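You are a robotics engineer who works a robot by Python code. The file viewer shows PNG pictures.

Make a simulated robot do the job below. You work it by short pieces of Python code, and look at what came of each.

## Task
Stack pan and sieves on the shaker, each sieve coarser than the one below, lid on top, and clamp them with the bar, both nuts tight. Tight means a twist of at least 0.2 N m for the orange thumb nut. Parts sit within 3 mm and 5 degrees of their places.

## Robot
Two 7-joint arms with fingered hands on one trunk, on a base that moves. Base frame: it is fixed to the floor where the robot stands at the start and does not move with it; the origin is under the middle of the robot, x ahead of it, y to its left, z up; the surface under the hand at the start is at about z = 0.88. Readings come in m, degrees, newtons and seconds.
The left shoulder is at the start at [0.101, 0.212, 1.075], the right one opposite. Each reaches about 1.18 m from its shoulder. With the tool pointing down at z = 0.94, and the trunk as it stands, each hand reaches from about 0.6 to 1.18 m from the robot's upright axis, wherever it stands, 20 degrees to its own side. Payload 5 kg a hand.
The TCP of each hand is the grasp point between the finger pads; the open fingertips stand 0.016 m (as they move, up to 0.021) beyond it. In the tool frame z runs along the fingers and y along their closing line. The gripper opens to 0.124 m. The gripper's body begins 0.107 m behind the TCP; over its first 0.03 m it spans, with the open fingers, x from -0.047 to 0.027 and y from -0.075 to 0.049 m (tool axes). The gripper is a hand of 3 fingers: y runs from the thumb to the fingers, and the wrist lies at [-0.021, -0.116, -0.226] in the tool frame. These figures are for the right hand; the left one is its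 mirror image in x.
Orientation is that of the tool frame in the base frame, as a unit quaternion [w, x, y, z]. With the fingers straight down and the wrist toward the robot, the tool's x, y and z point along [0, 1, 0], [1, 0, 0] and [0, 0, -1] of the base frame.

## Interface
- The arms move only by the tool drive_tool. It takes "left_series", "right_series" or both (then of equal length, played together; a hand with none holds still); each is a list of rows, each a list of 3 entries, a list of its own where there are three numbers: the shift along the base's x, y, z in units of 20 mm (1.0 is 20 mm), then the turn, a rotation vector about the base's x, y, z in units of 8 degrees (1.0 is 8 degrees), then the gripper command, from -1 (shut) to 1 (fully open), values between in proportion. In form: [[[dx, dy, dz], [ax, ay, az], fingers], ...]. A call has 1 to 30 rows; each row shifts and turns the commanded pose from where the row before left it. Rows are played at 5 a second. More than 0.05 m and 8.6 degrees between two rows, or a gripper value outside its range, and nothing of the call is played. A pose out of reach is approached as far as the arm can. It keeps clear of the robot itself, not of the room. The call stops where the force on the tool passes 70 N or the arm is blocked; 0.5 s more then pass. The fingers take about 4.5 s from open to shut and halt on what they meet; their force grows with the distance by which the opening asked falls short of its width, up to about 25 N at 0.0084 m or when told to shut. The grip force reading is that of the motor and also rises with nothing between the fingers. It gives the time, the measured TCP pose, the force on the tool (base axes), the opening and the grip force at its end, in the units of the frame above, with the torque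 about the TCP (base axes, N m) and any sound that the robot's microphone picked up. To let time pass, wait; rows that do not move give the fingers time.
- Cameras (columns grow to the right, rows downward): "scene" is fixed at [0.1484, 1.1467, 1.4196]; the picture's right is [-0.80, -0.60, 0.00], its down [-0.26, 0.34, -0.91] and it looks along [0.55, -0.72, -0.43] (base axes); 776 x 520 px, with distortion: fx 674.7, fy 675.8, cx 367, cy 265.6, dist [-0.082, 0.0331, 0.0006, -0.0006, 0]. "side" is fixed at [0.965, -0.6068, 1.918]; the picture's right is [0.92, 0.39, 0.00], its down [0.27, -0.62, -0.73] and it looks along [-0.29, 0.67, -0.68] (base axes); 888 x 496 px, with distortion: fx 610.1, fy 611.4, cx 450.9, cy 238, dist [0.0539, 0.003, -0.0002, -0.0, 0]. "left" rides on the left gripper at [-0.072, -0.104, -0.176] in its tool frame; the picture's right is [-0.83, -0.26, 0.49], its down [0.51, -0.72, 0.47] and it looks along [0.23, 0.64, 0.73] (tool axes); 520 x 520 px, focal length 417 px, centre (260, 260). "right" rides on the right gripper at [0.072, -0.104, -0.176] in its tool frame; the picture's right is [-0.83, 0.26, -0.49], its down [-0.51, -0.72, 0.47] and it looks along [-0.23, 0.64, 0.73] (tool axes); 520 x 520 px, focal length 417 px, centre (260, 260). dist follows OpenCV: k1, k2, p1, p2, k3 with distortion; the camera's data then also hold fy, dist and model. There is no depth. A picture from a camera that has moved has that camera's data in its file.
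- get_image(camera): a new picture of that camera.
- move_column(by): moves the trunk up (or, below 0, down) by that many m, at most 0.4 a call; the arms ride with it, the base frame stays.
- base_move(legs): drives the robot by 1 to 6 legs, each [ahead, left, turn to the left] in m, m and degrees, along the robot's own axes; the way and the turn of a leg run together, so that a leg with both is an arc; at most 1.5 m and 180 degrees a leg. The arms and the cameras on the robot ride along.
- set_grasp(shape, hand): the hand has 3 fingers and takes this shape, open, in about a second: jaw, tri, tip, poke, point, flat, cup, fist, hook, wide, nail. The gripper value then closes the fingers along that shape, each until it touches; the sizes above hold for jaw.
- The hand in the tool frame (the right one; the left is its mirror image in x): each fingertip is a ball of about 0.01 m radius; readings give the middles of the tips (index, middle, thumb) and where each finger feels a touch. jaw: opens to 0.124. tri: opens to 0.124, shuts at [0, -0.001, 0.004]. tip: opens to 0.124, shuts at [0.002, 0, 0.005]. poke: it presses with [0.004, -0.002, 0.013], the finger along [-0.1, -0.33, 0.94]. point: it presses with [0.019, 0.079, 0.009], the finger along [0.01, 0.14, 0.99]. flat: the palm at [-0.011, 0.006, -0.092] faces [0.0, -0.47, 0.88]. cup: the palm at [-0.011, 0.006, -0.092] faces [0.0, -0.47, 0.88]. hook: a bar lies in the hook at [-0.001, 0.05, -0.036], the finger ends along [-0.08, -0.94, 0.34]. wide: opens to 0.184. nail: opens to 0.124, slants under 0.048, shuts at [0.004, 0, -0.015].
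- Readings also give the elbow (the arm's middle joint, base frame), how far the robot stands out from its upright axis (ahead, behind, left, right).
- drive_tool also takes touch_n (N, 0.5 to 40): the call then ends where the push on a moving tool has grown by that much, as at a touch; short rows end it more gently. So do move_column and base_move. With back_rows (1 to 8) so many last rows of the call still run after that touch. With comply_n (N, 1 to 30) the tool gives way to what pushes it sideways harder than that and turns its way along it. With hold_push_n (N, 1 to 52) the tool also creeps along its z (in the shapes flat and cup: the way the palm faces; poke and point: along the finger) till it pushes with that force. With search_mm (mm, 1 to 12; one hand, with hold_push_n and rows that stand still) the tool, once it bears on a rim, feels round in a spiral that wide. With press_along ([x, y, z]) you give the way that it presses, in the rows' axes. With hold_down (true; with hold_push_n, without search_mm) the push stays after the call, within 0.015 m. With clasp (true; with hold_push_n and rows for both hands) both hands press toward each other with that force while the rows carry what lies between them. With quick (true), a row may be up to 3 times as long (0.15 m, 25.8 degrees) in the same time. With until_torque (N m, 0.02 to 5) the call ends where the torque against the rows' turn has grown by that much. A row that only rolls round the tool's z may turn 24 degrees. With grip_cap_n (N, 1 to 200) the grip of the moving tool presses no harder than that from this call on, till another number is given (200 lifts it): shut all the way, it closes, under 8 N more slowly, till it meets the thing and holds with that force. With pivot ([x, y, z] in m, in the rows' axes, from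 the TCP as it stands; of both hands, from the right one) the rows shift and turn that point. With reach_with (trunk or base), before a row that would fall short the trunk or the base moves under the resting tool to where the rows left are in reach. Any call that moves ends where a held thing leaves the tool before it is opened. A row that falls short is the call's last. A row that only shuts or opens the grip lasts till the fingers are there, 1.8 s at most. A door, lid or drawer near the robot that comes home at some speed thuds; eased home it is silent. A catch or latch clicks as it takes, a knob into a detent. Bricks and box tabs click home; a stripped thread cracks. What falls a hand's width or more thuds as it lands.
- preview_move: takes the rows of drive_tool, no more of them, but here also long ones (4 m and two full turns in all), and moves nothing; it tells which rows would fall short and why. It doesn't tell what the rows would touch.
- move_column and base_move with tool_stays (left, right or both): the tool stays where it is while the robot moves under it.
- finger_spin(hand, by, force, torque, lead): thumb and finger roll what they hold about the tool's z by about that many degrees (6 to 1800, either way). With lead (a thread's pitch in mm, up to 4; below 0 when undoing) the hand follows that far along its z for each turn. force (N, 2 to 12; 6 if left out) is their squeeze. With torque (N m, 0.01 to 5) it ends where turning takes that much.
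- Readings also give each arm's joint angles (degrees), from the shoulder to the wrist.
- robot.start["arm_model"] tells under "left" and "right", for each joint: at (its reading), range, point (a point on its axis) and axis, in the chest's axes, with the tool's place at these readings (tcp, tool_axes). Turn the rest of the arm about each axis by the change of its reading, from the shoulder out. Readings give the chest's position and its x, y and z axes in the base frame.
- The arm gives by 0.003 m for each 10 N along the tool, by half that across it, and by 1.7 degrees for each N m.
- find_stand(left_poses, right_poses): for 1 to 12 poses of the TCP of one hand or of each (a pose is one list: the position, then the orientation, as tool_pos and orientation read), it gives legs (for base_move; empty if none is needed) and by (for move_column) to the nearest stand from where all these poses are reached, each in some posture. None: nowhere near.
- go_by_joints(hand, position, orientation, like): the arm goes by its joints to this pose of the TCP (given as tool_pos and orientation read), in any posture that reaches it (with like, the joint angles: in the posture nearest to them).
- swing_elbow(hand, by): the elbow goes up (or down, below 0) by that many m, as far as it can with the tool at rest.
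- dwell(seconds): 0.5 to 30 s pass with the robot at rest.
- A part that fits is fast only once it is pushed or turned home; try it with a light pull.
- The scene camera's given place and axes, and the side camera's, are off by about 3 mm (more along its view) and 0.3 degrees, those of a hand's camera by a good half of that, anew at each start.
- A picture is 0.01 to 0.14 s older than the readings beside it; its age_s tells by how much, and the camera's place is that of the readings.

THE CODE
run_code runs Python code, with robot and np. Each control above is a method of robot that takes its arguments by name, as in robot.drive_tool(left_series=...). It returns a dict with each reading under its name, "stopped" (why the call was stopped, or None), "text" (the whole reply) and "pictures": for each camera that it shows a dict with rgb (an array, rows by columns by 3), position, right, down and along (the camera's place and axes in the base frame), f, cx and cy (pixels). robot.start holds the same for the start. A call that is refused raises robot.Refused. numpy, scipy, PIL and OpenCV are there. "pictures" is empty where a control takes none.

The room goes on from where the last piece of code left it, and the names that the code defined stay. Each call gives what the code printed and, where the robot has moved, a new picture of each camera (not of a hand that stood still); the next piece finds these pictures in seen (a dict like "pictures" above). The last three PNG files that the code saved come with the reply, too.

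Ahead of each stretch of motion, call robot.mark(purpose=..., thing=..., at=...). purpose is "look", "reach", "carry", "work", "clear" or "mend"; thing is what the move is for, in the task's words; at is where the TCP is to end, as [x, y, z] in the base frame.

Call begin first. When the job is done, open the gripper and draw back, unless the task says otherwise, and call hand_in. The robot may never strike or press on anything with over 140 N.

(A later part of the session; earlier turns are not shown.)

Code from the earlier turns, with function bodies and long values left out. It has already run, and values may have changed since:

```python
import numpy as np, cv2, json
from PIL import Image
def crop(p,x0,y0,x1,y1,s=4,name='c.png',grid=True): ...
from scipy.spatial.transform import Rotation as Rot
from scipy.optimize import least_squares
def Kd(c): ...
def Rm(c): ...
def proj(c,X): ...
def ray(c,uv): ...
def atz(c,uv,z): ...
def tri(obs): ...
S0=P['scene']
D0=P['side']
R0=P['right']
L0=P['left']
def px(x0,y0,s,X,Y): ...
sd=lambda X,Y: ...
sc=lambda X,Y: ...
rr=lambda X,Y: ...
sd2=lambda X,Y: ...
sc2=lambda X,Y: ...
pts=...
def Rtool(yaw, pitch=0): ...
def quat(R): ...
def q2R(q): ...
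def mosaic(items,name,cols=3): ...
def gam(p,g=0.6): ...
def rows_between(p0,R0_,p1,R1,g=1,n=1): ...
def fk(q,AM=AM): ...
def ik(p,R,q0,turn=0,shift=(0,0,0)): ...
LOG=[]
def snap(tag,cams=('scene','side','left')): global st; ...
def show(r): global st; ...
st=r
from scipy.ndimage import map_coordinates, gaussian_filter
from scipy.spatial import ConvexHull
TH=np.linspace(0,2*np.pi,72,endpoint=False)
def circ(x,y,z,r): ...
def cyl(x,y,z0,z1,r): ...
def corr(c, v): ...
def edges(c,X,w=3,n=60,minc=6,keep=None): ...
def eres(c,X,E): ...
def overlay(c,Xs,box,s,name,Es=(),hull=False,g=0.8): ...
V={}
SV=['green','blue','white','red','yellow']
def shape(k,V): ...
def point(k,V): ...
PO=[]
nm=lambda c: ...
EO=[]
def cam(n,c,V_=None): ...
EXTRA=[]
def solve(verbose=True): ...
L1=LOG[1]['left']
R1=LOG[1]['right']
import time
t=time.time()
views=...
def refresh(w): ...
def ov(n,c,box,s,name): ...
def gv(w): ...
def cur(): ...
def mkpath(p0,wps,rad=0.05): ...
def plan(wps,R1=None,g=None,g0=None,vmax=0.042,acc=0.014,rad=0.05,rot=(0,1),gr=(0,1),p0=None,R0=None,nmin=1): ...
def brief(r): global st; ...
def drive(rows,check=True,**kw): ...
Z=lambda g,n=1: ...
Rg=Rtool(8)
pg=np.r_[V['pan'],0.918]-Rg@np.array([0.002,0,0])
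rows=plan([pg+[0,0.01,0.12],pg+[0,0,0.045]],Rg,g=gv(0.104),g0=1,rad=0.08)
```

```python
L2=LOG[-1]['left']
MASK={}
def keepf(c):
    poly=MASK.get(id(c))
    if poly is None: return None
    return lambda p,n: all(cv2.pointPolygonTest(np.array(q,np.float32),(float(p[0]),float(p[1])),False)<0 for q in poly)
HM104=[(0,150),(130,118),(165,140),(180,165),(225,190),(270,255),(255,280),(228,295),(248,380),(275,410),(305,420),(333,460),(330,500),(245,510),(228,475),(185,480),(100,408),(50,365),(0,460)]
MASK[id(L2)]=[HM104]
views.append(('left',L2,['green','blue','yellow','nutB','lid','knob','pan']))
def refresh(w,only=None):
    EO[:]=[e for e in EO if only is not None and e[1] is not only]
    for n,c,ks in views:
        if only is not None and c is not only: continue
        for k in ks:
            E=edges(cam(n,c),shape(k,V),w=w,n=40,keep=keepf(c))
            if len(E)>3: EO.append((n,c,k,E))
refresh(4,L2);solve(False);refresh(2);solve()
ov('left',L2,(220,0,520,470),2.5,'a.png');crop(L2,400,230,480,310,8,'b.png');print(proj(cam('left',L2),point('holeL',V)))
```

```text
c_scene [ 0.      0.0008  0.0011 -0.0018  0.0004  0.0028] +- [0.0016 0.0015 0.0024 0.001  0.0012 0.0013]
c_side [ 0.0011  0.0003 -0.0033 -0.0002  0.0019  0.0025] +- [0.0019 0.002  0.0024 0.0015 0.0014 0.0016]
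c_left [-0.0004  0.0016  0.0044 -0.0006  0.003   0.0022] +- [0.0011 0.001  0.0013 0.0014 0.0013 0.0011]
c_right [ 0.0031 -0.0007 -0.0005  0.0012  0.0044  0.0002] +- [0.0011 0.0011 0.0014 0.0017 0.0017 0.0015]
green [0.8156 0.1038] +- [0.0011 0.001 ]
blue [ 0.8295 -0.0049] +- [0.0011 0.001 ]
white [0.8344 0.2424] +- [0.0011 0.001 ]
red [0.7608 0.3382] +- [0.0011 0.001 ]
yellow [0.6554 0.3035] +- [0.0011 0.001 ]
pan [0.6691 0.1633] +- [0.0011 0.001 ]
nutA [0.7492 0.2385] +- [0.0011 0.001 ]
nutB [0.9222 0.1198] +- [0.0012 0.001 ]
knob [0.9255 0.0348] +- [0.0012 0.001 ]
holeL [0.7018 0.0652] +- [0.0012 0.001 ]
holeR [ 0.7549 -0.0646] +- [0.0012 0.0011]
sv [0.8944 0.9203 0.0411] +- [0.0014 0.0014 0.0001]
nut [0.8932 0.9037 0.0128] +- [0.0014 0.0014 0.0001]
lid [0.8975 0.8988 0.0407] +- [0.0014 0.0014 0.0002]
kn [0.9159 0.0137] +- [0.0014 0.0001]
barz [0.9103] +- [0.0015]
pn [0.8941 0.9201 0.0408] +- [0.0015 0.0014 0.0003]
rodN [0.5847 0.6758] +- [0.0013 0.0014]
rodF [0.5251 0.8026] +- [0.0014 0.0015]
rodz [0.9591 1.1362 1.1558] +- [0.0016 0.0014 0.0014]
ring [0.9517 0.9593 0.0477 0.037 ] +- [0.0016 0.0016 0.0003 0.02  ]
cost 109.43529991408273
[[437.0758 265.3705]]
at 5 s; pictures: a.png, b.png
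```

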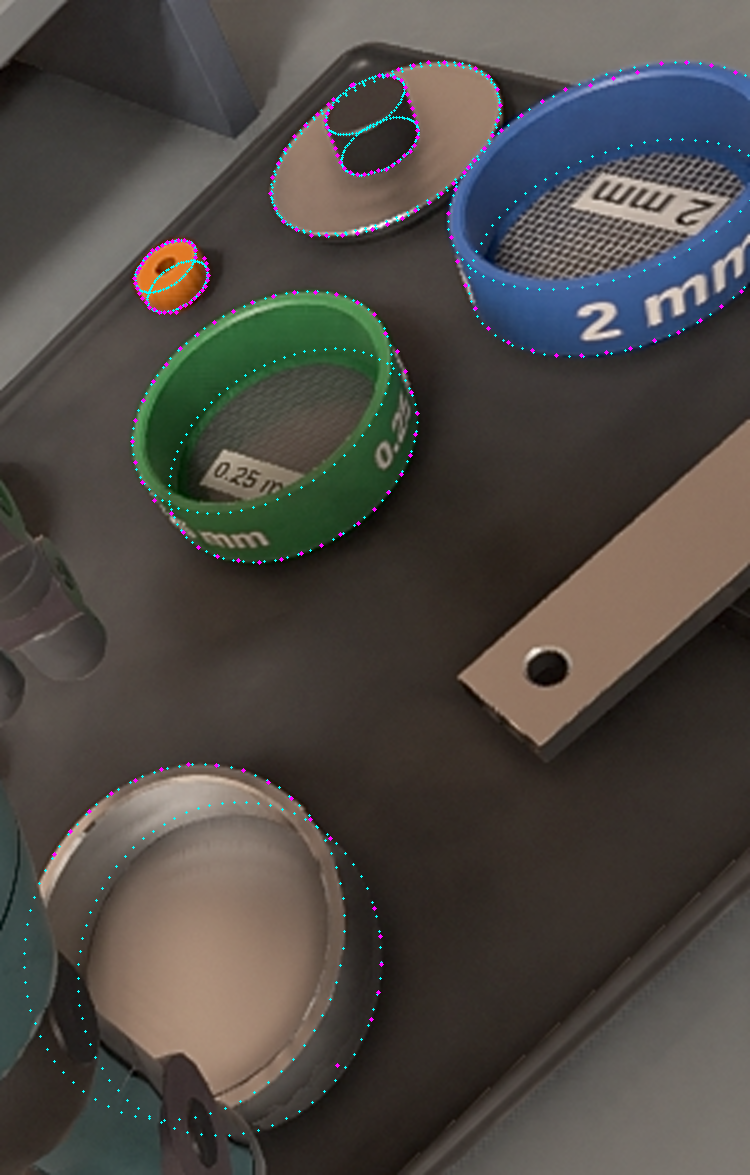

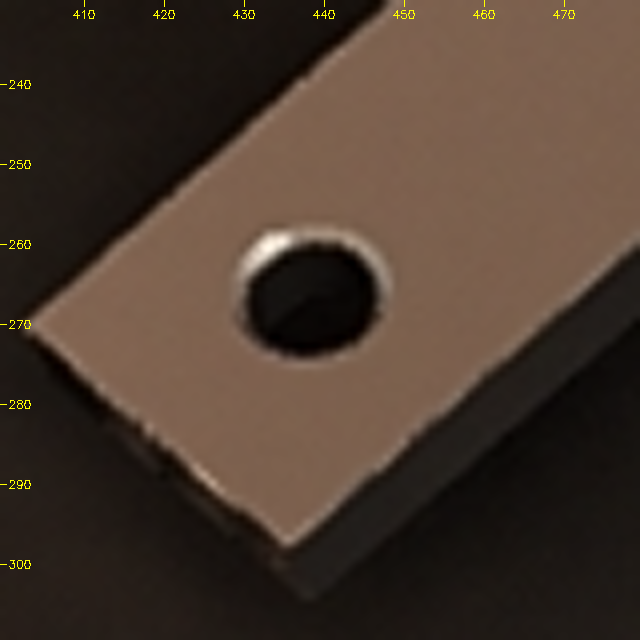

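```python
PO.append(('left',L2,'holeL',np.array(px(400,230,8,311,292)),0.4))
pg=np.r_[0.6695,0.1625,0.915]-Rg@np.array([0.002,0,0])
rows=plan([pg],Rg,g=gv(0.104),acc=0.008)+Z(gv(0.104))+Z(gv(0.06))+Z(gv(0.06))
drive(rows,grip_cap_n=15);d=snap('pan_grip')
```

```text
t 7.5 p [0.6707, 0.1591, 0.9148] yaw 7.9 z [ 0.  0. -1.] F [0.0, 0.1, 0.0] T [0.03, 0.03, 0.0] w 0.0745 f 15.0 stopped None
  tips [[-0.0094, 0.0475, 0.0051], [0.016, 0.0479, 0.0051], [-0.0006, -0.0481, 0.0042]] q [21.1, 111.1, 16.4, 133.8, 66.7, -68.0, 83.9] el [0.3316, 0.5332, 1.2389]
  > left_mean force: [-0.11, -0.11, 0.2]
  > left_touch: [[-0.0072, 0.0395, 0.0047], [0.0133, 0.0395, 0.0047], [0.0017, -0.0401, 0.0044]]
  > left joints allow a turn about the tool's z of: [240.0, -110.0]
at 8 s; pictures: scene, left, side
```

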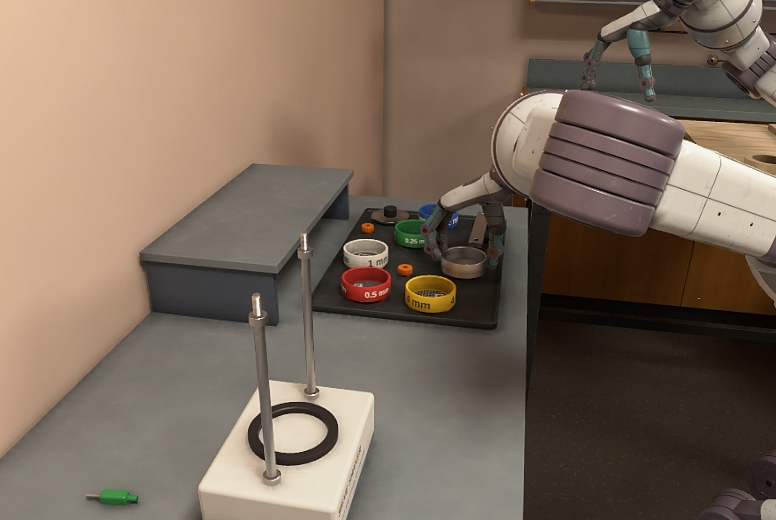

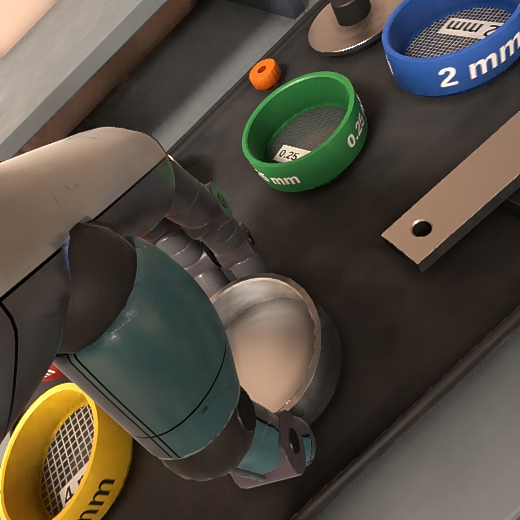

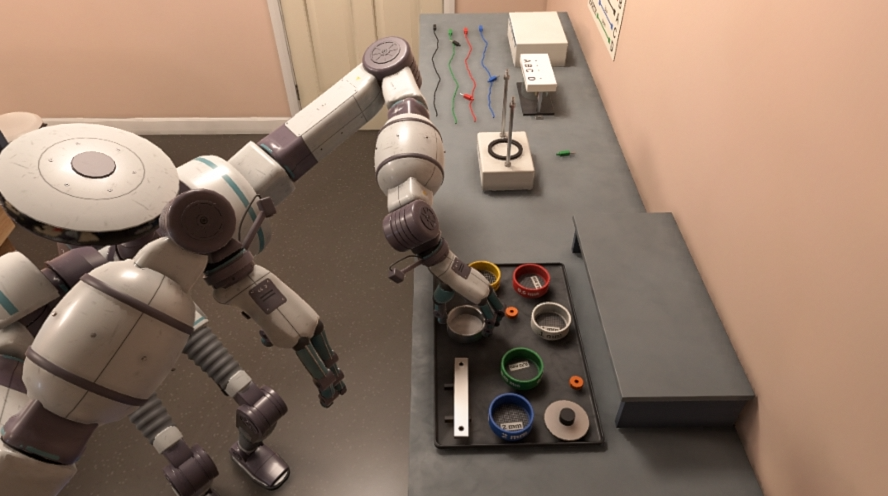

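```python
def circ3(T):
    T=np.array(T)[:,:2];A=np.c_[2*T,np.ones(len(T))];s=np.linalg.lstsq(A,(T**2).sum(1),rcond=None)[0];return s[:2],np.sqrt(s[2]+s[:2]@s[:2])
print([k for k in st if 'touch' in k],circ3(d['tips']))
_shape0=shape
SH={}
def shape(k,V):
    if k in SH: return SH[k](V)
    return _shape0(k,V)
V['bias']=np.array([0.3,0.3,0.3,0.3]);BI={'scene':0,'side':1,'left':2,'right':3}
def biased(k): return k.split('_')[0] in SV+['nutA','nutB']
def solve(verbose=True,nfev=20):
    for n,c,*_ in PO+EO:
        if n in('left','right'): V.setdefault('n_%d'%id(c),np.zeros(6))
    keys=list(V);sz=[len(V[k]) for k in keys];x0=np.concatenate([V[k] for k in keys]);cut=np.cumsum(sz)[:-1]
    def un(x): return dict(zip(keys,np.split(x,cut)))
    def f(x):
        W=un(x);r=[];cc={};ss={}
        def C(n,c):
            key=id(c) if n in('left','right') else n
            if key not in cc: cc[key]=cam(n,c,W)
            return cc[key]
        for n,c,k,uv,s in PO: r.append((proj(C(n,c),point(k,W))[0]-uv)/s)
        for n,c,k,E in EO:
            if k not in ss: ss[k]=shape(k,W)
            e=(eres(C(n,c),ss[k],E)-(W['bias'][BI[n]] if biased(k) else 0))/0.4
            r.append(np.sign(e)*np.sqrt(np.log1p(e*e))*0.5)
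        for k in keys:
            if k in('c_scene','c_side'): r.append(W[k]/np.array([.0025,.0025,.005,.004,.004,.004]))
            elif k in('c_left','c_right'): r.append(W[k]/np.array([.0015,.0015,.003,.0025,.0025,.0025]))
            elif k.startswith('n_'): r.append(W[k]/np.array([.0005,.0005,.0005,.001,.001,.001]))
        for fn in EXTRA: r.append(np.atleast_1d(fn(W,C)))
        r.append((x-x0)/np.where(np.concatenate([[k=='bias']*n for k,n in zip(keys,sz)]),1,0.02))
        return np.concatenate(r)
    s=least_squares(f,x0,x_scale='jac',max_nfev=nfev,ftol=1e-4)
    V.update({k:v.copy() for k,v in un(s.x).items()})
    sdv=un(np.sqrt(np.diag(np.linalg.inv(s.jac.T@s.jac))))
    if verbose:
        for k in keys:
            print(k,V[k],*(('+-',sdv[k]) if not k.startswith('n_') else ()))
        print('cost',s.cost)
def addheld(key,d,dims='pn',cams=('scene','side','left'),mask=None,others=()):
    cxy,_=circ3(d['tips']);X=(d['p']+d['R']@np.r_[cxy,0.005])[:2]
    V[key]=X.copy();SH[key]=lambda W:cyl(*W[key],*W[dims])
    EXTRA.append(lambda W,C:(W[key]-X)/0.0007);print('touch says',X)
    for n in cams: views.append((n,d[n],[key]+(list(others) if n=='left' else [])))
    MASK[id(d['left'])]=[mask or HM80]
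HM80=[(0,150),(130,118),(165,140),(215,178),(258,230),(270,272),(240,290),(218,300),(240,345),(250,392),(300,405),(322,440),(310,478),(245,495),(228,480),(180,485),(100,405),(50,365),(0,460)]
dP=d
addheld('pan_h',d,others=['green','blue','yellow','nutB','lid'])
MASK[id(d['scene'])]=[[(420,230),(450,230),(450,255),(440,262),(420,262)],[(482,230),(505,230),(505,270),(486,270)]]
MASK[id(d['side'])]=[[(430,280),(510,280),(510,330),(484,328),(478,312),(450,312),(445,325),(430,325)]]
for n in('scene','side','left'): refresh(3,d[n])
solve(False);refresh(2);solve()
ov('left',d['left'],(200,250,380,450),5,'a.png');ov('scene',d['scene'],(420,230,510,290),10,'b.png');ov('side',d['side'],(430,290,510,350),10,'c.png')
```

```text
['left_touch'] (array([0.004 , 0.0005]), np.float64(0.04885350604313634))
touch says [0.6707 0.1632]
c_scene [ 0.0008  0.0007  0.0016 -0.002   0.0006  0.0026] +- [0.0015 0.0015 0.0024 0.001  0.0012 0.0013]
c_side [ 0.0004  0.0008 -0.0029 -0.0001  0.0018  0.0027] +- [0.0019 0.002  0.0023 0.0015 0.0014 0.0015]
c_left [-0.0001  0.0017  0.0043 -0.0007  0.0039  0.002 ] +- [0.0009 0.0008 0.0012 0.0013 0.0012 0.0011]
c_right [ 0.0033 -0.0002 -0.0008  0.0005  0.0046 -0.    ] +- [0.0011 0.001  0.0013 0.0017 0.0017 0.0015]
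green [0.8149 0.1031] +- [0.0007 0.0006]
blue [ 0.8287 -0.0057] +- [0.0007 0.0007]
white [0.8336 0.2417] +- [0.0007 0.0007]
red [0.7601 0.3375] +- [0.0007 0.0007]
yellow [0.6547 0.3028] +- [0.0007 0.0006]
pan [0.6681 0.1629] +- [0.0006 0.0006]
nutA [0.7484 0.2378] +- [0.0007 0.0006]
nutB [0.9213 0.1191] +- [0.0008 0.0007]
knob [0.9246 0.0342] +- [0.0008 0.0007]
holeL [0.7007 0.0642] +- [0.0007 0.0006]
holeR [ 0.7541 -0.0652] +- [0.0008 0.0008]
sv [0.8943 0.9203 0.041 ] +- [0.0014 0.0014 0.0002]
nut [0.8931 0.9036 0.0128] +- [0.0014 0.0014 0.0002]
lid [0.8976 0.8987 0.0407] +- [0.0014 0.0015 0.0002]
kn [0.9158 0.0137] +- [0.0015 0.0001]
barz [0.9102] +- [0.0015]
pn [0.8944 0.9202 0.041 ] +- [0.0014 0.0014 0.0002]
rodN [0.584 0.675] +- [0.001  0.0012]
rodF [0.5245 0.8017] +- [0.0011 0.0013]
rodz [0.9589 1.1361 1.1556] +- [0.0016 0.0014 0.0014]
ring [0.9515 0.9592 0.0477 0.037 ] +- [0.0016 0.0016 0.0003 0.02  ]
n_139699137366400 [ 0.0001  0.0001 -0.0002 -0.0002  0.     -0.0004]
n_139698860850624 [ 0.0003  0.0001 -0.0002  0.      0.0009 -0.    ]
n_139698860850688 [ 0.0003 -0.0002  0.0001  0.0002  0.0007  0.0004]
n_139699137340544 [ 0.0002  0.0001 -0.0001 -0.0001  0.0005  0.0001]
n_139698869088896 [-0.0004  0.0003  0.0001 -0.0002 -0.0006  0.0005]
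bias [-0.0064 -0.0311  0.0455 -0.0151] +- [0.1055 0.1129 0.1949 0.1587]
pan_h [0.671  0.1635] +- [0.0006 0.0006]
n_139698869088704 [-0.0001 -0.0002  0.0003  0.0002 -0.0001 -0.0002]
cost 115.42141037937472
at 8 s; pictures: a.png, b.png, c.png
```

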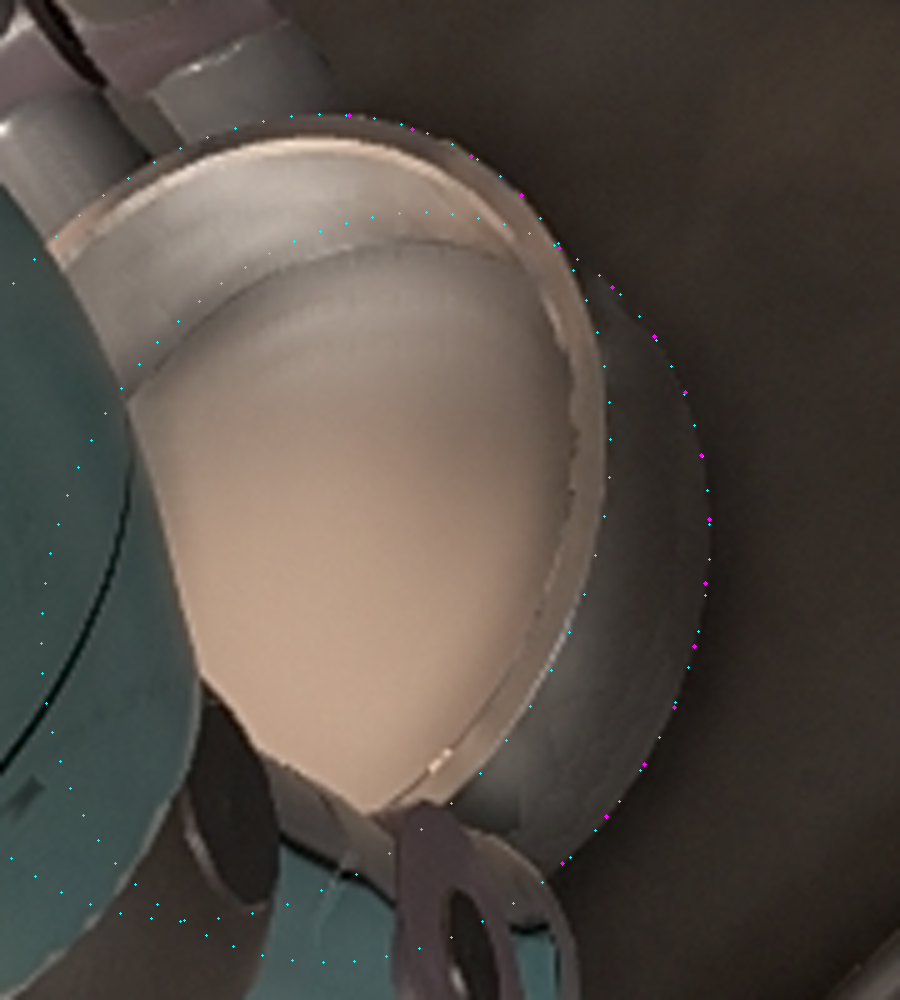

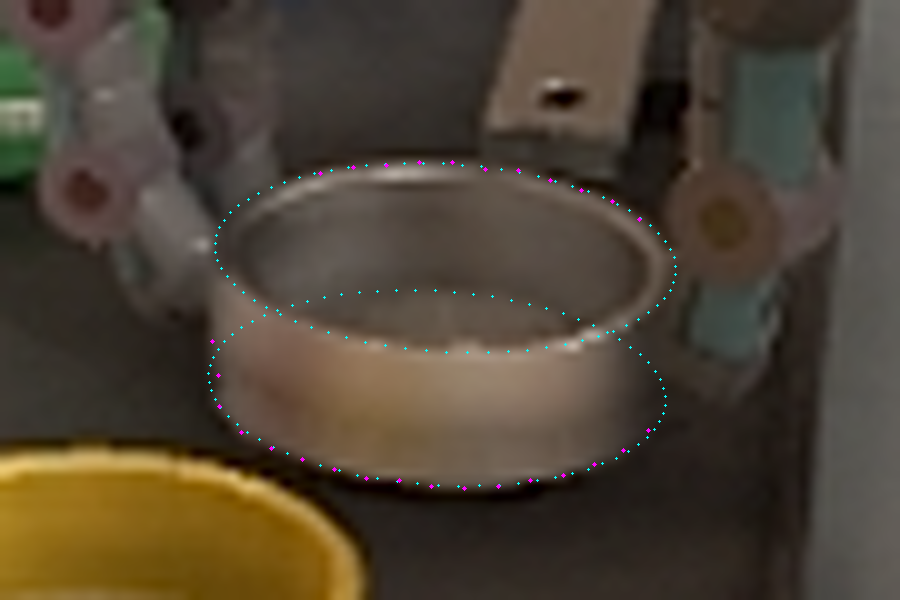

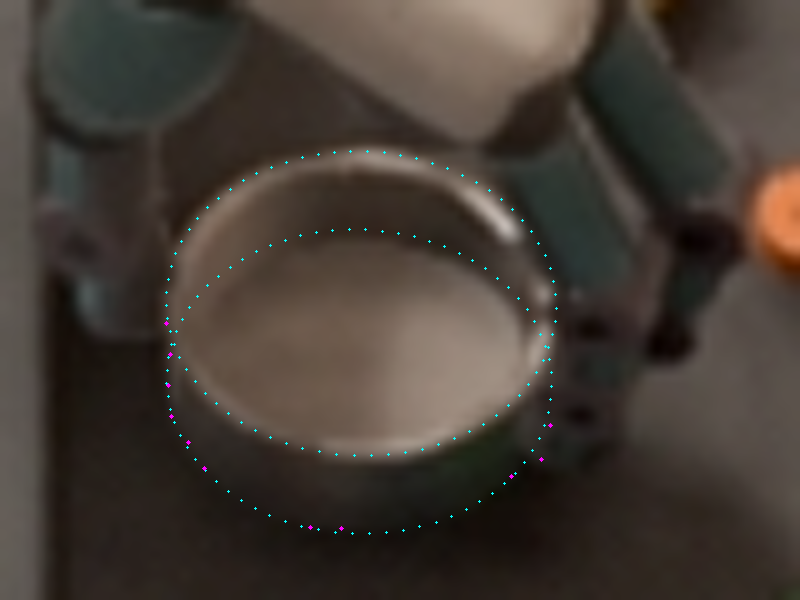

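```python
def shk():
    c=(V['rodN']+V['rodF'])/2;v=V['rodF']-V['rodN'];v=v/np.linalg.norm(v);u=np.array([v[1],-v[0]])
    return c,np.r_[u,0],np.r_[v,0],np.degrees(np.arctan2(u[1],u[0]))
def clear(rows,p=None,R=None,box=(-0.042,0.047,-0.2,0.08)):
    if p is None: p,R=cur()
    m=9
    for s,a,g in rows:
        for _ in range(5):
            p=p+np.array(s)*0.02/5;R=Rot.from_rotvec(np.radians(np.array(a)*8/5)).as_matrix()@R
            if p[2]-0.04>1.16: continue
            for k in('rodN','rodF'):
                t=R.T@(np.r_[V[k],p[2]]-p)
                dd=np.hypot(max(box[0]-t[0],t[0]-box[1],0),max(box[2]-t[1],t[1]-box[3],0))-0.009
                if p[2]+0.14<1.16: dd=min(dd,np.hypot(t[0]+0.072,t[1]+0.104)-0.035)
                m=min(m,dd)
    return m
c,u,v,yawS=shk();RS=Rtool(yawS);print(c,yawS)
GC=gv(0.06)
p,R=cur();off=np.array([0.004,0.0007,0])
tgt=np.r_[c,0.980]-RS@off
rows=plan([p+[0,0,0.11],tgt-0.135*u+[0,0,0.055],tgt+[0,0,0.035]],RS,g=GC,rad=[0.06,0.09],rot=(0.1,0.7))
print(len(rows),clear(rows));assert clear(rows)>0.012
robot.mark(purpose='carry',thing='pan',at=tgt.tolist())
drive(rows);d=snap('pan_hover')
```

```text
[0.5543 0.7383] 25.170263989155814
21 0.007820606644858145
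Traceback (most recent call last):
  File "code15", line 23, in <module>
    print(len(rows),clear(rows));assert clear(rows)>0.012
                                        ^^^^^^^^^^^^^^^^^
AssertionError
at 8 s; pictures: none, as the robot has not moved
```

```python
for a,b,rd in [(0.135,0,0.06),(0.15,0,0.09),(0.16,0,0.09),(0.16,0.01,0.1),(0.17,0,0.1)]:
    rows=plan([p+[0,0,0.11],tgt-a*u+b*v+[0,0,0.055],tgt+[0,0,0.035]],RS,g=GC,rad=[0.06,rd],rot=(0.1,0.7))
    print(a,b,rd,len(rows),clear(rows))
rows=plan([p+[0,0,0.11],tgt-0.16*u+0.005*v+[0,0,0.055],tgt+[0,0,0.035]],RS,g=GC,rad=[0.06,0.09],rot=(0.1,0.7))
assert clear(rows)>0.011
robot.mark(purpose='carry',thing='pan',at=tgt.tolist())
drive(rows);d=snap('pan_hover')
```

```text
0.135 0 0.06 21 0.013136143419830845
0.15 0 0.09 22 0.01192402726963854
0.16 0 0.09 22 0.013446976315885687
0.16 0.01 0.1 22 0.014017792502234028
0.17 0 0.1 22 0.013793914481519254
t 11.7 p [0.4834, 0.523, 1.0329] yaw 23.4 z [-0.001  0.003 -1.   ] F [-0.4, 0.1, 0.4] T [-0.01, -0.06, 0.03] w 0.0587 f 0.1 stopped stopped in row 14 (left hand): the held thing left the tool; the commanded pose is now the measured one
  tips [[-0.0081, 0.04, 0.0048], [0.0158, 0.0393, 0.0048], [-0.0001, -0.0408, 0.0032]] q [-9.5, 58.2, 96.1, 127.5, 71.4, -109.4, 31.8] el [0.093, 0.5862, 0.9239]
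  > left joints allow a turn about the tool's z of: [130.0, -60.0]
  > heard: thud, thud, thud
  > stopped in row 14 (left hand): the held thing left the tool; the commanded pose is now the measured one
at 13 s; pictures: scene, left, side
```

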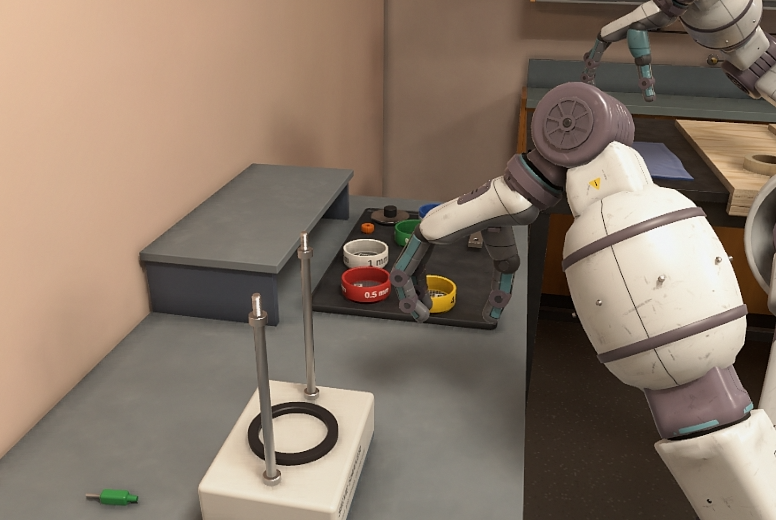

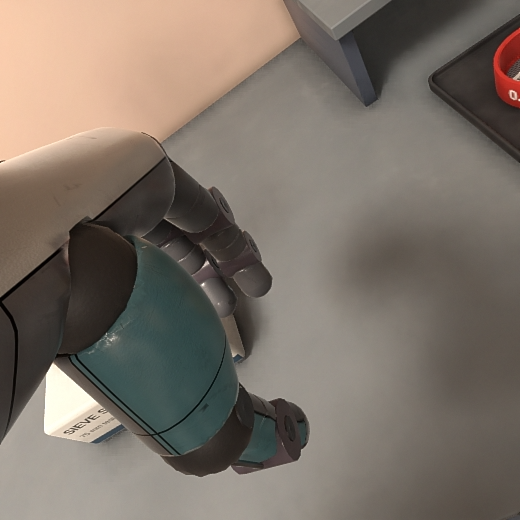

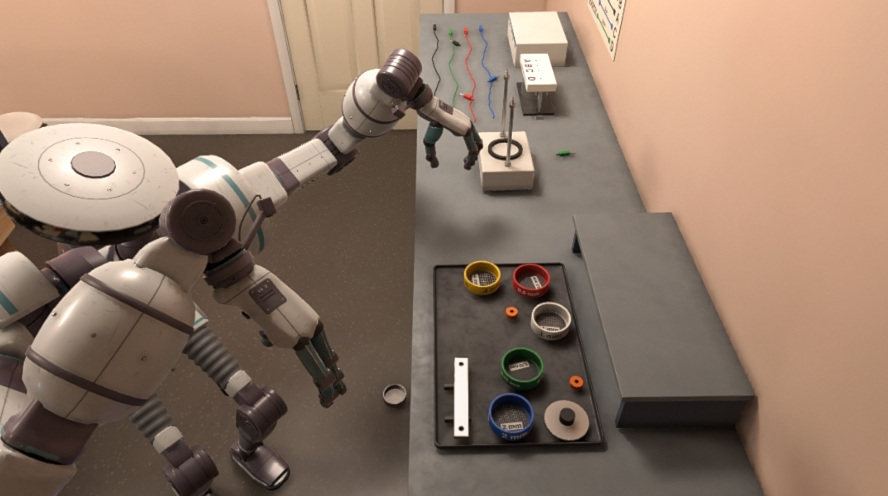

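```python
print(st['text'])
dd=snap('after_drop',('scene','side','left','right'))
Dn=dd['side']
crop(gam(Dn,0.7),370,370,420,420,16,'a.png')
print(atz(cam('side',Dn),(394.5,393.5),0.03))
diff=np.abs(Dn['rgb'].astype(int)-LOG[1]['side']['rgb'].astype(int)).clip(0,80)*3
crop(diff.astype(np.uint8),380,0,680,496,2,'b.png')
Image.fromarray(gam(dd['right'],0.6)['rgb']).resize((1040,1040)).save('c.png')
```

```text
time_s: 11.7
left_tool_pos: [0.4834, 0.523, 1.0329]
left_orientation: [-0.001, 0.549, 0.836, 0.001]
left_ft_force: [-0.4, 0.1, 0.4]
left_ft_torque: [-0.01, -0.06, 0.03]
left_gripper_width: 0.0587
left_finger_force: 0.1
left_shape: jaw
left_fingertips: [[-0.0081, 0.04, 0.0048], [0.0158, 0.0393, 0.0048], [-0.0001, -0.0408, 0.0032]]
left_joint angles: [-9.5, 58.2, 96.1, 127.5, 71.4, -109.4, 31.8]
left_elbow: [0.093, 0.5862, 0.9239]
right_tool_pos: [0.5545, -0.2026, 1.1743]
right_orientation: [0.0, 0.799, 0.601, 0.0]
right_ft_force: [-0.5, 0.1, 0.6]
right_ft_torque: [0.02, -0.03, 0.01]
right_gripper_width: 0.1237
right_finger_force: 0.0
right_shape: jaw
right_fingertips: [[0.009, 0.0715, 0.0038], [-0.0159, 0.0721, 0.0056], [0.0002, -0.0714, 0.0019]]
right_joint angles: [140.9, 28.0, -60.2, 117.4, -100.5, 115.1, -98.2]
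right_elbow: [0.3614, -0.5805, 1.1978]
left joints allow a turn about the tool's z of: [130.0, -60.0]
trunk travel left (down, up): [-0.263, 0.3]
robot x, y, heading: [-0.0249, -0.0421, -15.9]
stands out: [0.696, 0.299, 0.759, 0.497]
chest position: [0.0573, -0.0653, 1.0873]
chest axes: [[0.7702, -0.2226, -0.5977], [0.2776, 0.9607, -0.0001], [0.5742, -0.1659, 0.8017]]
heard: thud, thud, thud
stopped in row 14 (left hand): the held thing left the tool; the commanded pose is now the measured one
[0.3008 0.4399 0.03  ]
at 13 s; pictures: a.png, b.png, c.png
```

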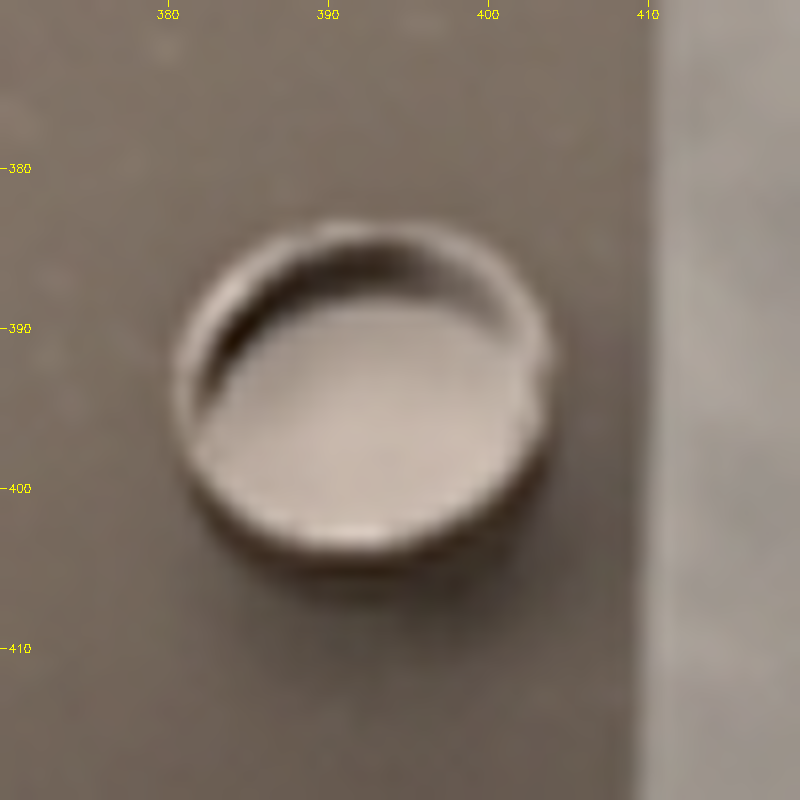

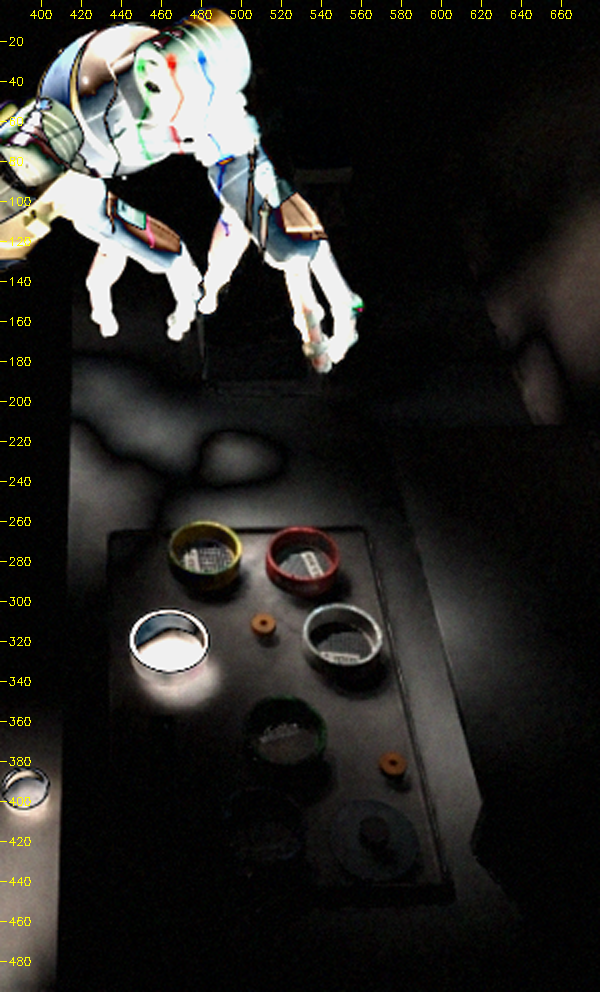

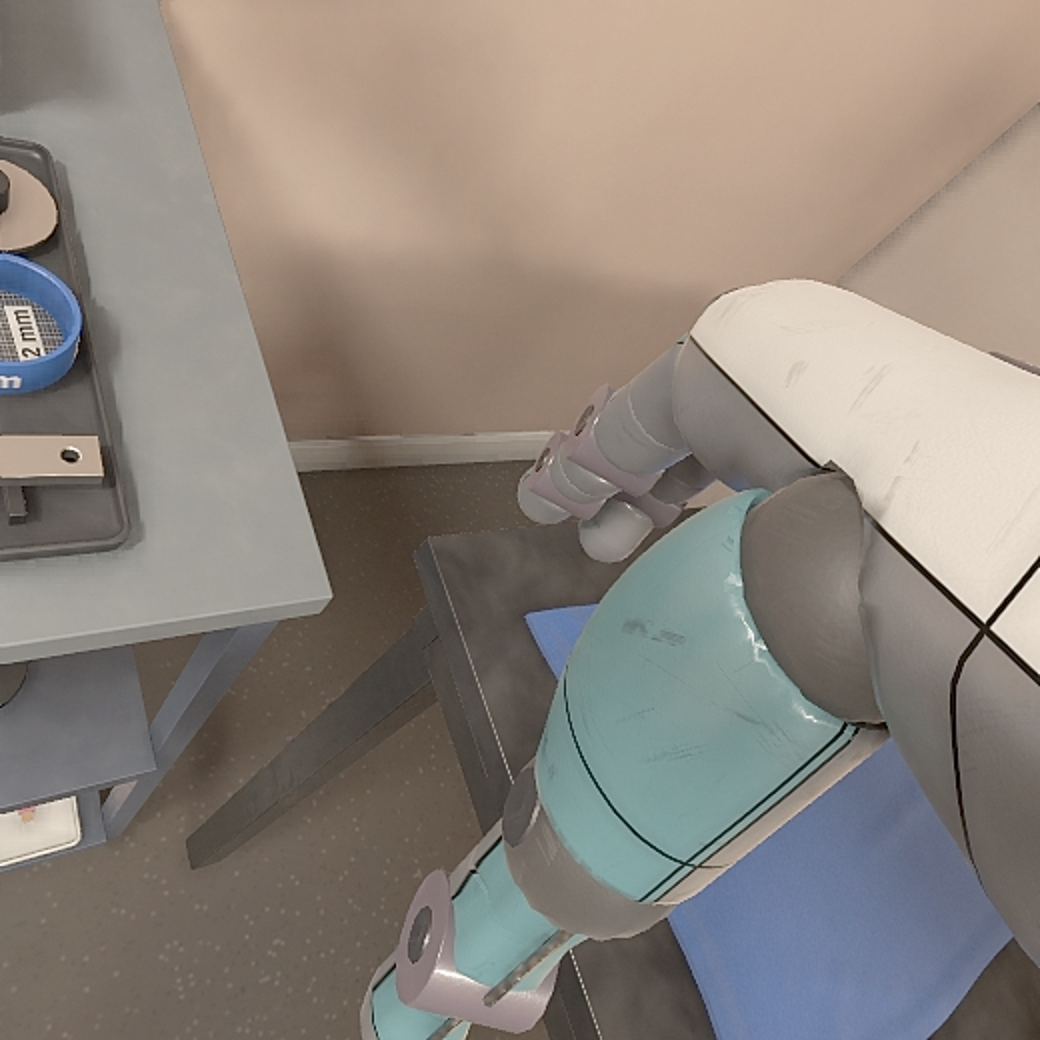

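```python
dd=snap('after_drop2',('side',));Dn=dd['side'];print(st['time_s'])
def fit(obs,fn,x0,ws=(3,2,1.5),prior=None,n=60,minc=6,verbose=True):
    # obs: list of (corrected cam, keep); fn(x)-> list of convex point sets
    x=np.array(x0,float)
    for w in ws:
        Es=[[edges(c,X,w=w,n=n,keep=k,minc=minc) for X in fn(x)] for c,k in obs]
        def f(y):
            Xs=fn(y);r=[]
            for (c,k),El in zip(obs,Es):
                for X,E in zip(Xs,El):
                    if len(E): e=eres(c,X,E)/0.4;r.append(np.sign(e)*np.sqrt(np.log1p(e*e))*0.5)
            r.append((y-np.array(x0))/(np.array(prior) if prior is not None else 0.01))
            return np.concatenate(r)
        s=least_squares(f,x,x_scale='jac');x=s.x
    sd=np.sqrt(np.diag(np.linalg.inv(s.jac.T@s.jac)))
    if verbose: print('fit',x,'+-',sd,'n',[[len(E) for E in El] for El in Es],'med',[[round(float(np.median(np.abs(eres(c,X,E)))),2) for X,E in zip(fn(x),El) if len(E)] for (c,k),El in zip(obs,Es)])
    return x,Es
cS=cam('side',Dn)
x0=atz(cS,(392,393.5),0.033)[:2]
xf,Es=fit([(cS,None)],lambda x:[circ(x[0],x[1],0.033,0.041)],x0)
overlay(cS,[cyl(*xf,0.007,0.033,0.041)],(370,370,420,420),16,'a.png',Es[0])
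p,R=cur()
for yw in (60,75,90,105):
    q=st['left_joint angles'];print('yaw',yw)
    seq=[([0.30,0.68,1.04],55),([0.12,0.72,0.95],80),([0.14,0.68,0.7],yw),([0.2,0.56,0.4],yw),([xf[0],xf[1],0.15],yw),([xf[0],xf[1],0.03],yw)]
    rows=[];pp,RR=p,R
    for t,y in seq:
        q,e,el=ik(t,Rtool(y),q);print('  ',t,np.round(q),round(e,1),np.round(el,2))
        rows+=rows_between(pp,RR,t,Rtool(y));pp=np.array(t);RR=Rtool(y)
    print(robot.preview_move(left_series=rows)['text'])
```

```text
11.7
fit [0.2948 0.4351] +- [0.001  0.0009] n [[45]] med [[0.42]]
yaw 60
   [0.3, 0.68, 1.04] [-45.  34. 117. 122.  75. -94.  40.] 0.0 [-0.15  0.52  1.03]
   [0.12, 0.72, 0.95] [-41.  13. 109. 125.  64. -90.  47.] 0.0 [-0.26  0.4   0.99]
   [0.14, 0.68, 0.7] [-27.   2.  83. 126.  51. -66.  25.] 0.0 [-0.27  0.3   0.86]
   [0.2, 0.56, 0.4] [-27.   8.  38. 114.   4. -42.  66.] 0.0 [-0.24  0.33  0.84]
   [np.float64(0.29484026632221205), np.float64(0.4351196510224375), 0.15] [ -3.  19.   5.  83. -28. -43. 106.] 0.0 [-0.08  0.36  0.71]
   [np.float64(0.29484026632221205), np.float64(0.4351196510224375), 0.03] [ 11.  20.  -5.  55. -42. -33. 126.] 0.0 [0.02 0.33 0.65]
every row is in reach
left fingertips at the last pose, as now bent (base frame): [[0.323, 0.466, 0.025], [0.302, 0.478, 0.025], [0.275, 0.4, 0.027]]
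yaw 75
   [0.3, 0.68, 1.04] [-45.  34. 117. 122.  75. -94.  40.] 0.0 [-0.15  0.52  1.03]
   [0.12, 0.72, 0.95] [-41.  13. 109. 125.  64. -90.  47.] 0.0 [-0.26  0.4   0.99]
   [0.14, 0.68, 0.7] [-29.   3.  80. 128.  40. -72.  45.] 0.0 [-0.27  0.31  0.87]
   [0.2, 0.56, 0.4] [-26.  10.  35. 116.  -1. -54.  84.] 0.0 [-0.23  0.35  0.83]
   [np.float64(0.29484026632221205), np.float64(0.4351196510224375), 0.15] [ -1.  23.   0.  84. -22. -55. 118.] 0.0 [-0.05  0.38  0.7 ]
   [np.float64(0.29484026632221205), np.float64(0.4351196510224375), 0.03] [ 13.  19.  -4.  55. -32. -42. 128.] 0.0 [0.03 0.32 0.64]
every row is in reach
left fingertips at the last pose, as now bent (base frame): [[0.315, 0.472, 0.025], [0.29, 0.478, 0.025], [0.285, 0.396, 0.027]]
yaw 90
   [0.3, 0.68, 1.04] [-45.  34. 117. 122.  75. -94.  40.] 0.0 [-0.15  0.52  1.03]
   [0.12, 0.72, 0.95] [-41.  13. 109. 125.  64. -90.  47.] 0.0 [-0.26  0.4   0.99]
   [0.14, 0.68, 0.7] [-31.   7.  77. 130.  34. -80.  65.] 0.0 [-0.26  0.34  0.89]
   [0.2, 0.56, 0.4] [-25.  13.  33. 116.  -2. -67.  98.] 0.0 [-0.21  0.37  0.83]
   [np.float64(0.29484026632221205), np.float64(0.4351196510224375), 0.15] [  2.  22.   1.  83. -16. -64. 125.] 0.0 [-0.03  0.37  0.69]
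   [np.float64(0.29484026632221205), np.float64(0.4351196510224375), 0.03] [ 16.  17.  -0.  54. -25. -49. 130.] 0.0 [0.04 0.3  0.63]
every row is in reach
left fingertips at the last pose, as now bent (base frame): [[0.305, 0.476, 0.025], [0.28, 0.476, 0.025], [0.296, 0.395, 0.027]]
yaw 105
   [0.3, 0.68, 1.04] [-45.  34. 117. 122.  75. -94.  40.] 0.0 [-0.15  0.52  1.03]
   [0.12, 0.72, 0.95] [-41.  13. 109. 125.  64. -90.  47.] 0.0 [-0.26  0.4   0.99]
   [0.14, 0.68, 0.7] [-36.  12.  74. 130.  32. -88.  85.] 0.0 [-0.25  0.38  0.93]
   [0.2, 0.56, 0.4] [-25.  21.  29. 116.   3. -78. 117.] 0.0 [-0.18  0.42  0.84]
   [np.float64(0.29484026632221205), np.float64(0.4351196510224375), 0.15] [  5.  18.   6.  82. -13. -72. 129.] 0.0 [-0.03  0.34  0.67]
   [np.float64(0.29484026632221205), np.float64(0.4351196510224375), 0.03] [ 19.  15.   5.  52. -20. -56. 133.] 0.0 [0.06 0.28 0.62]
every row is in reach
left fingertips at the last pose, as now bent (base frame): [[0.294, 0.477, 0.025], [0.27, 0.47, 0.025], [0.306, 0.396, 0.027]]
at 13 s; pictures: scene, side, a.png
```

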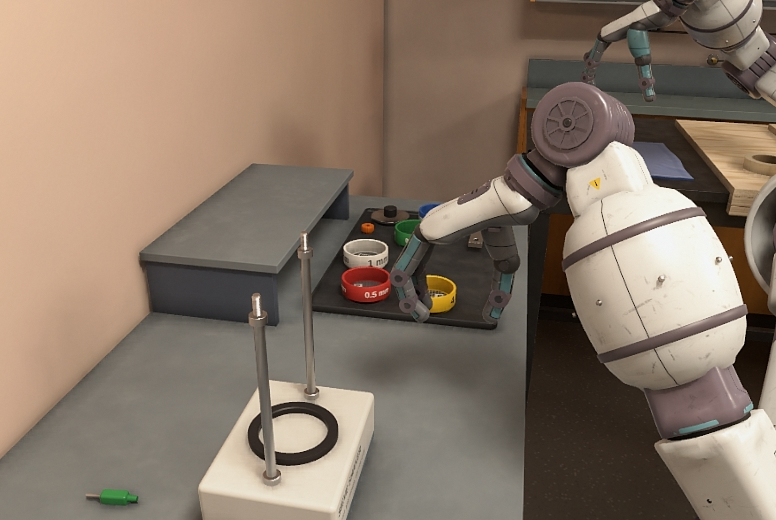

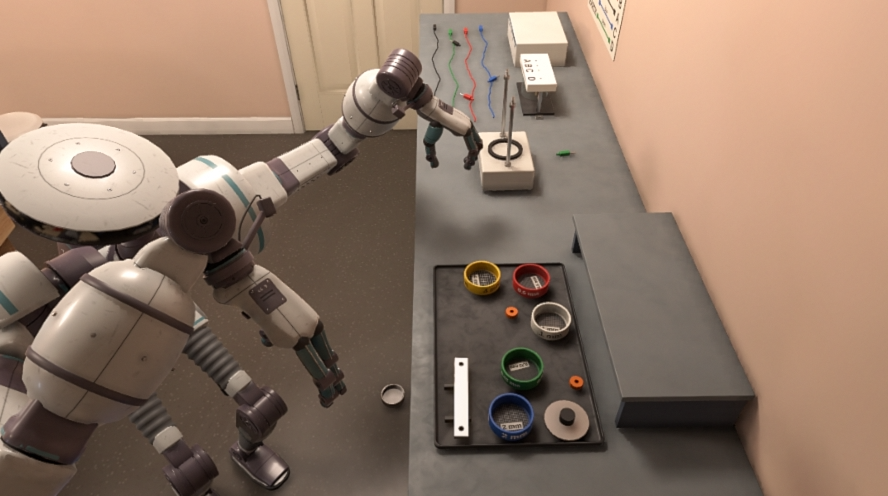

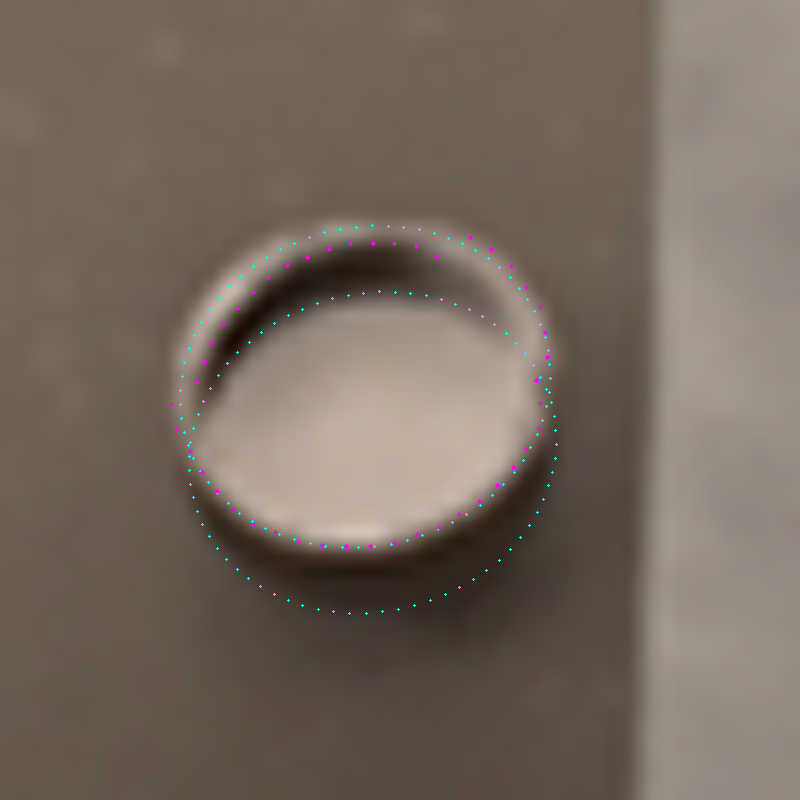

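```python
RF=Rtool(72)
rows=plan([[0.13,0.71,1.04],[0.14,0.67,0.66],[0.23,0.52,0.30]],RF,g=gv(0.11),g0=GC,rad=[0.12,0.15],rot=(0,0.33),gr=(0,0.7),vmax=0.044)
print(len(rows),clear(rows))
def trace(rows,p=None,R=None):
    if p is None: p,R=cur()
    out=[]
    for s,a,g in rows:
        p=p+np.array(s)*0.02;R=Rot.from_rotvec(np.radians(np.array(a)*8)).as_matrix()@R;out.append((p,R))
    return out
UT=np.array([0.907,0.421,0])
def tableclear(rows,p=None,R=None):
    m=9
    for p,R in trace(rows,p,R):
        for t in [(x,y,z) for x in(-0.042,0.047) for y in(-0.085,0.09) for z in(0.03,-0.08,-0.16)]+[(-0.1,-0.104,-0.176)]:
            X=p+R@np.array(t);m=min(m,max(0.561-X@UT,X[2]-0.88))
    return m
print(tableclear(rows));assert tableclear(rows)>0.03 and clear(rows)>0.02
robot.mark(purpose='mend',thing='pan',at=[0.295,0.436,0.026])
drive(rows);d=snap('floor1')
```

```text
29 0.08076495758834788
0.04144390290954003
t 19.2 p [0.2311, 0.5211, 0.3012] yaw 72.1 z [ 0.002 -0.    -1.   ] F [0.1, 0.0, -0.5] T [0.01, 0.03, 0.0] w 0.1103 f 0.1 stopped None
  tips [[-0.0077, 0.0654, 0.0049], [0.0161, 0.0631, 0.005], [0.0009, -0.0657, 0.0039]] q [-18.1, 12.8, 25.2, 104.8, -12.0, -50.2, 91.4] el [-0.177, 0.3495, 0.7833]
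  > left joints allow a turn about the tool's z of: [330.0, -220.0]
at 19 s; pictures: scene, left, side
```

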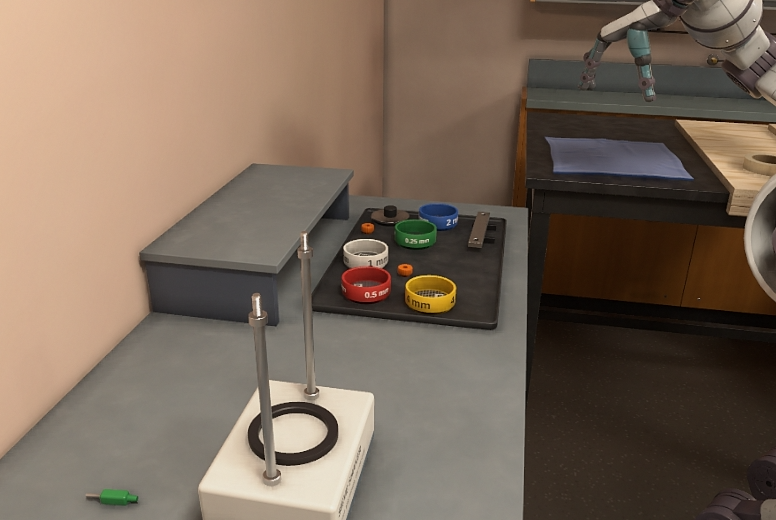

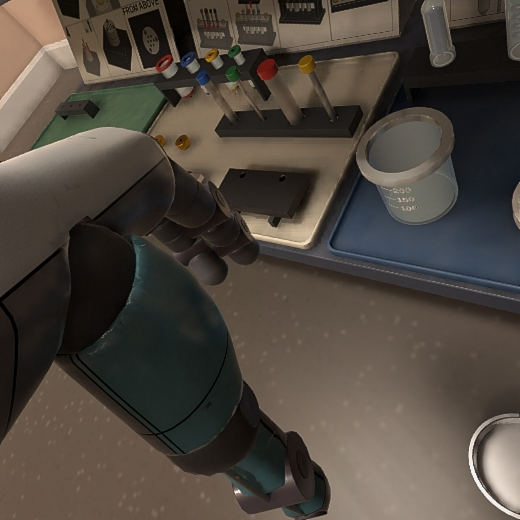

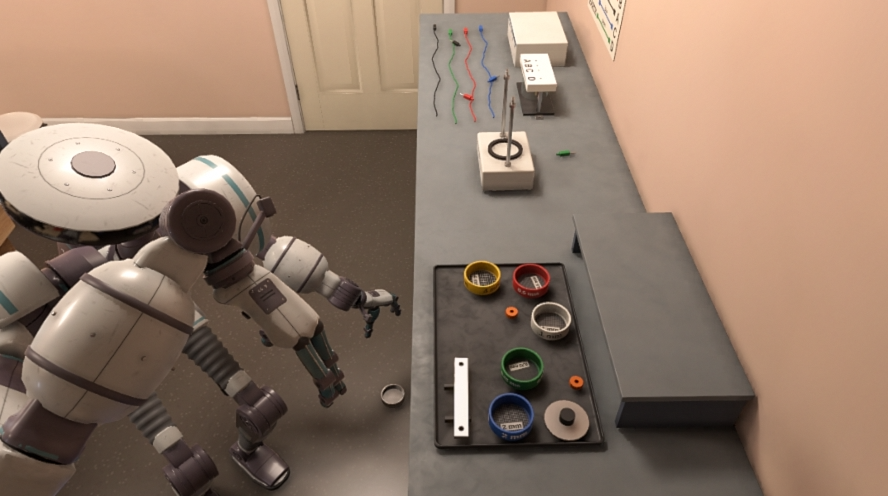

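```python
cL=cam('left',d['left']);cS=cam('side',d['side'])
for z in(0.1,0.15,0.2,0.25): print(z,[round(atz(cL,uv,z)@UT,3) for uv in[(300,258),(515,303)]])
xf,Es=fit([(cL,None)],lambda x:[circ(x[0],x[1],0.033,0.041)],xf,ws=(5,3,2))
overlay(cL,[cyl(*xf,0.007,0.033,0.041)],(440,400,520,520),8,'a.png',Es[0])
overlay(cS,[cyl(*xf,0.007,0.033,0.041)],(370,370,420,420),12,'b.png')
```

```text
0.1 [np.float64(0.562), np.float64(0.564)]
0.15 [np.float64(0.542), np.float64(0.543)]
0.2 [np.float64(0.521), np.float64(0.523)]
0.25 [np.float64(0.501), np.float64(0.502)]
fit [0.296  0.4333] +- [0.0002 0.0002] n [[25]] med [[0.08]]
at 19 s; pictures: a.png, b.png
```

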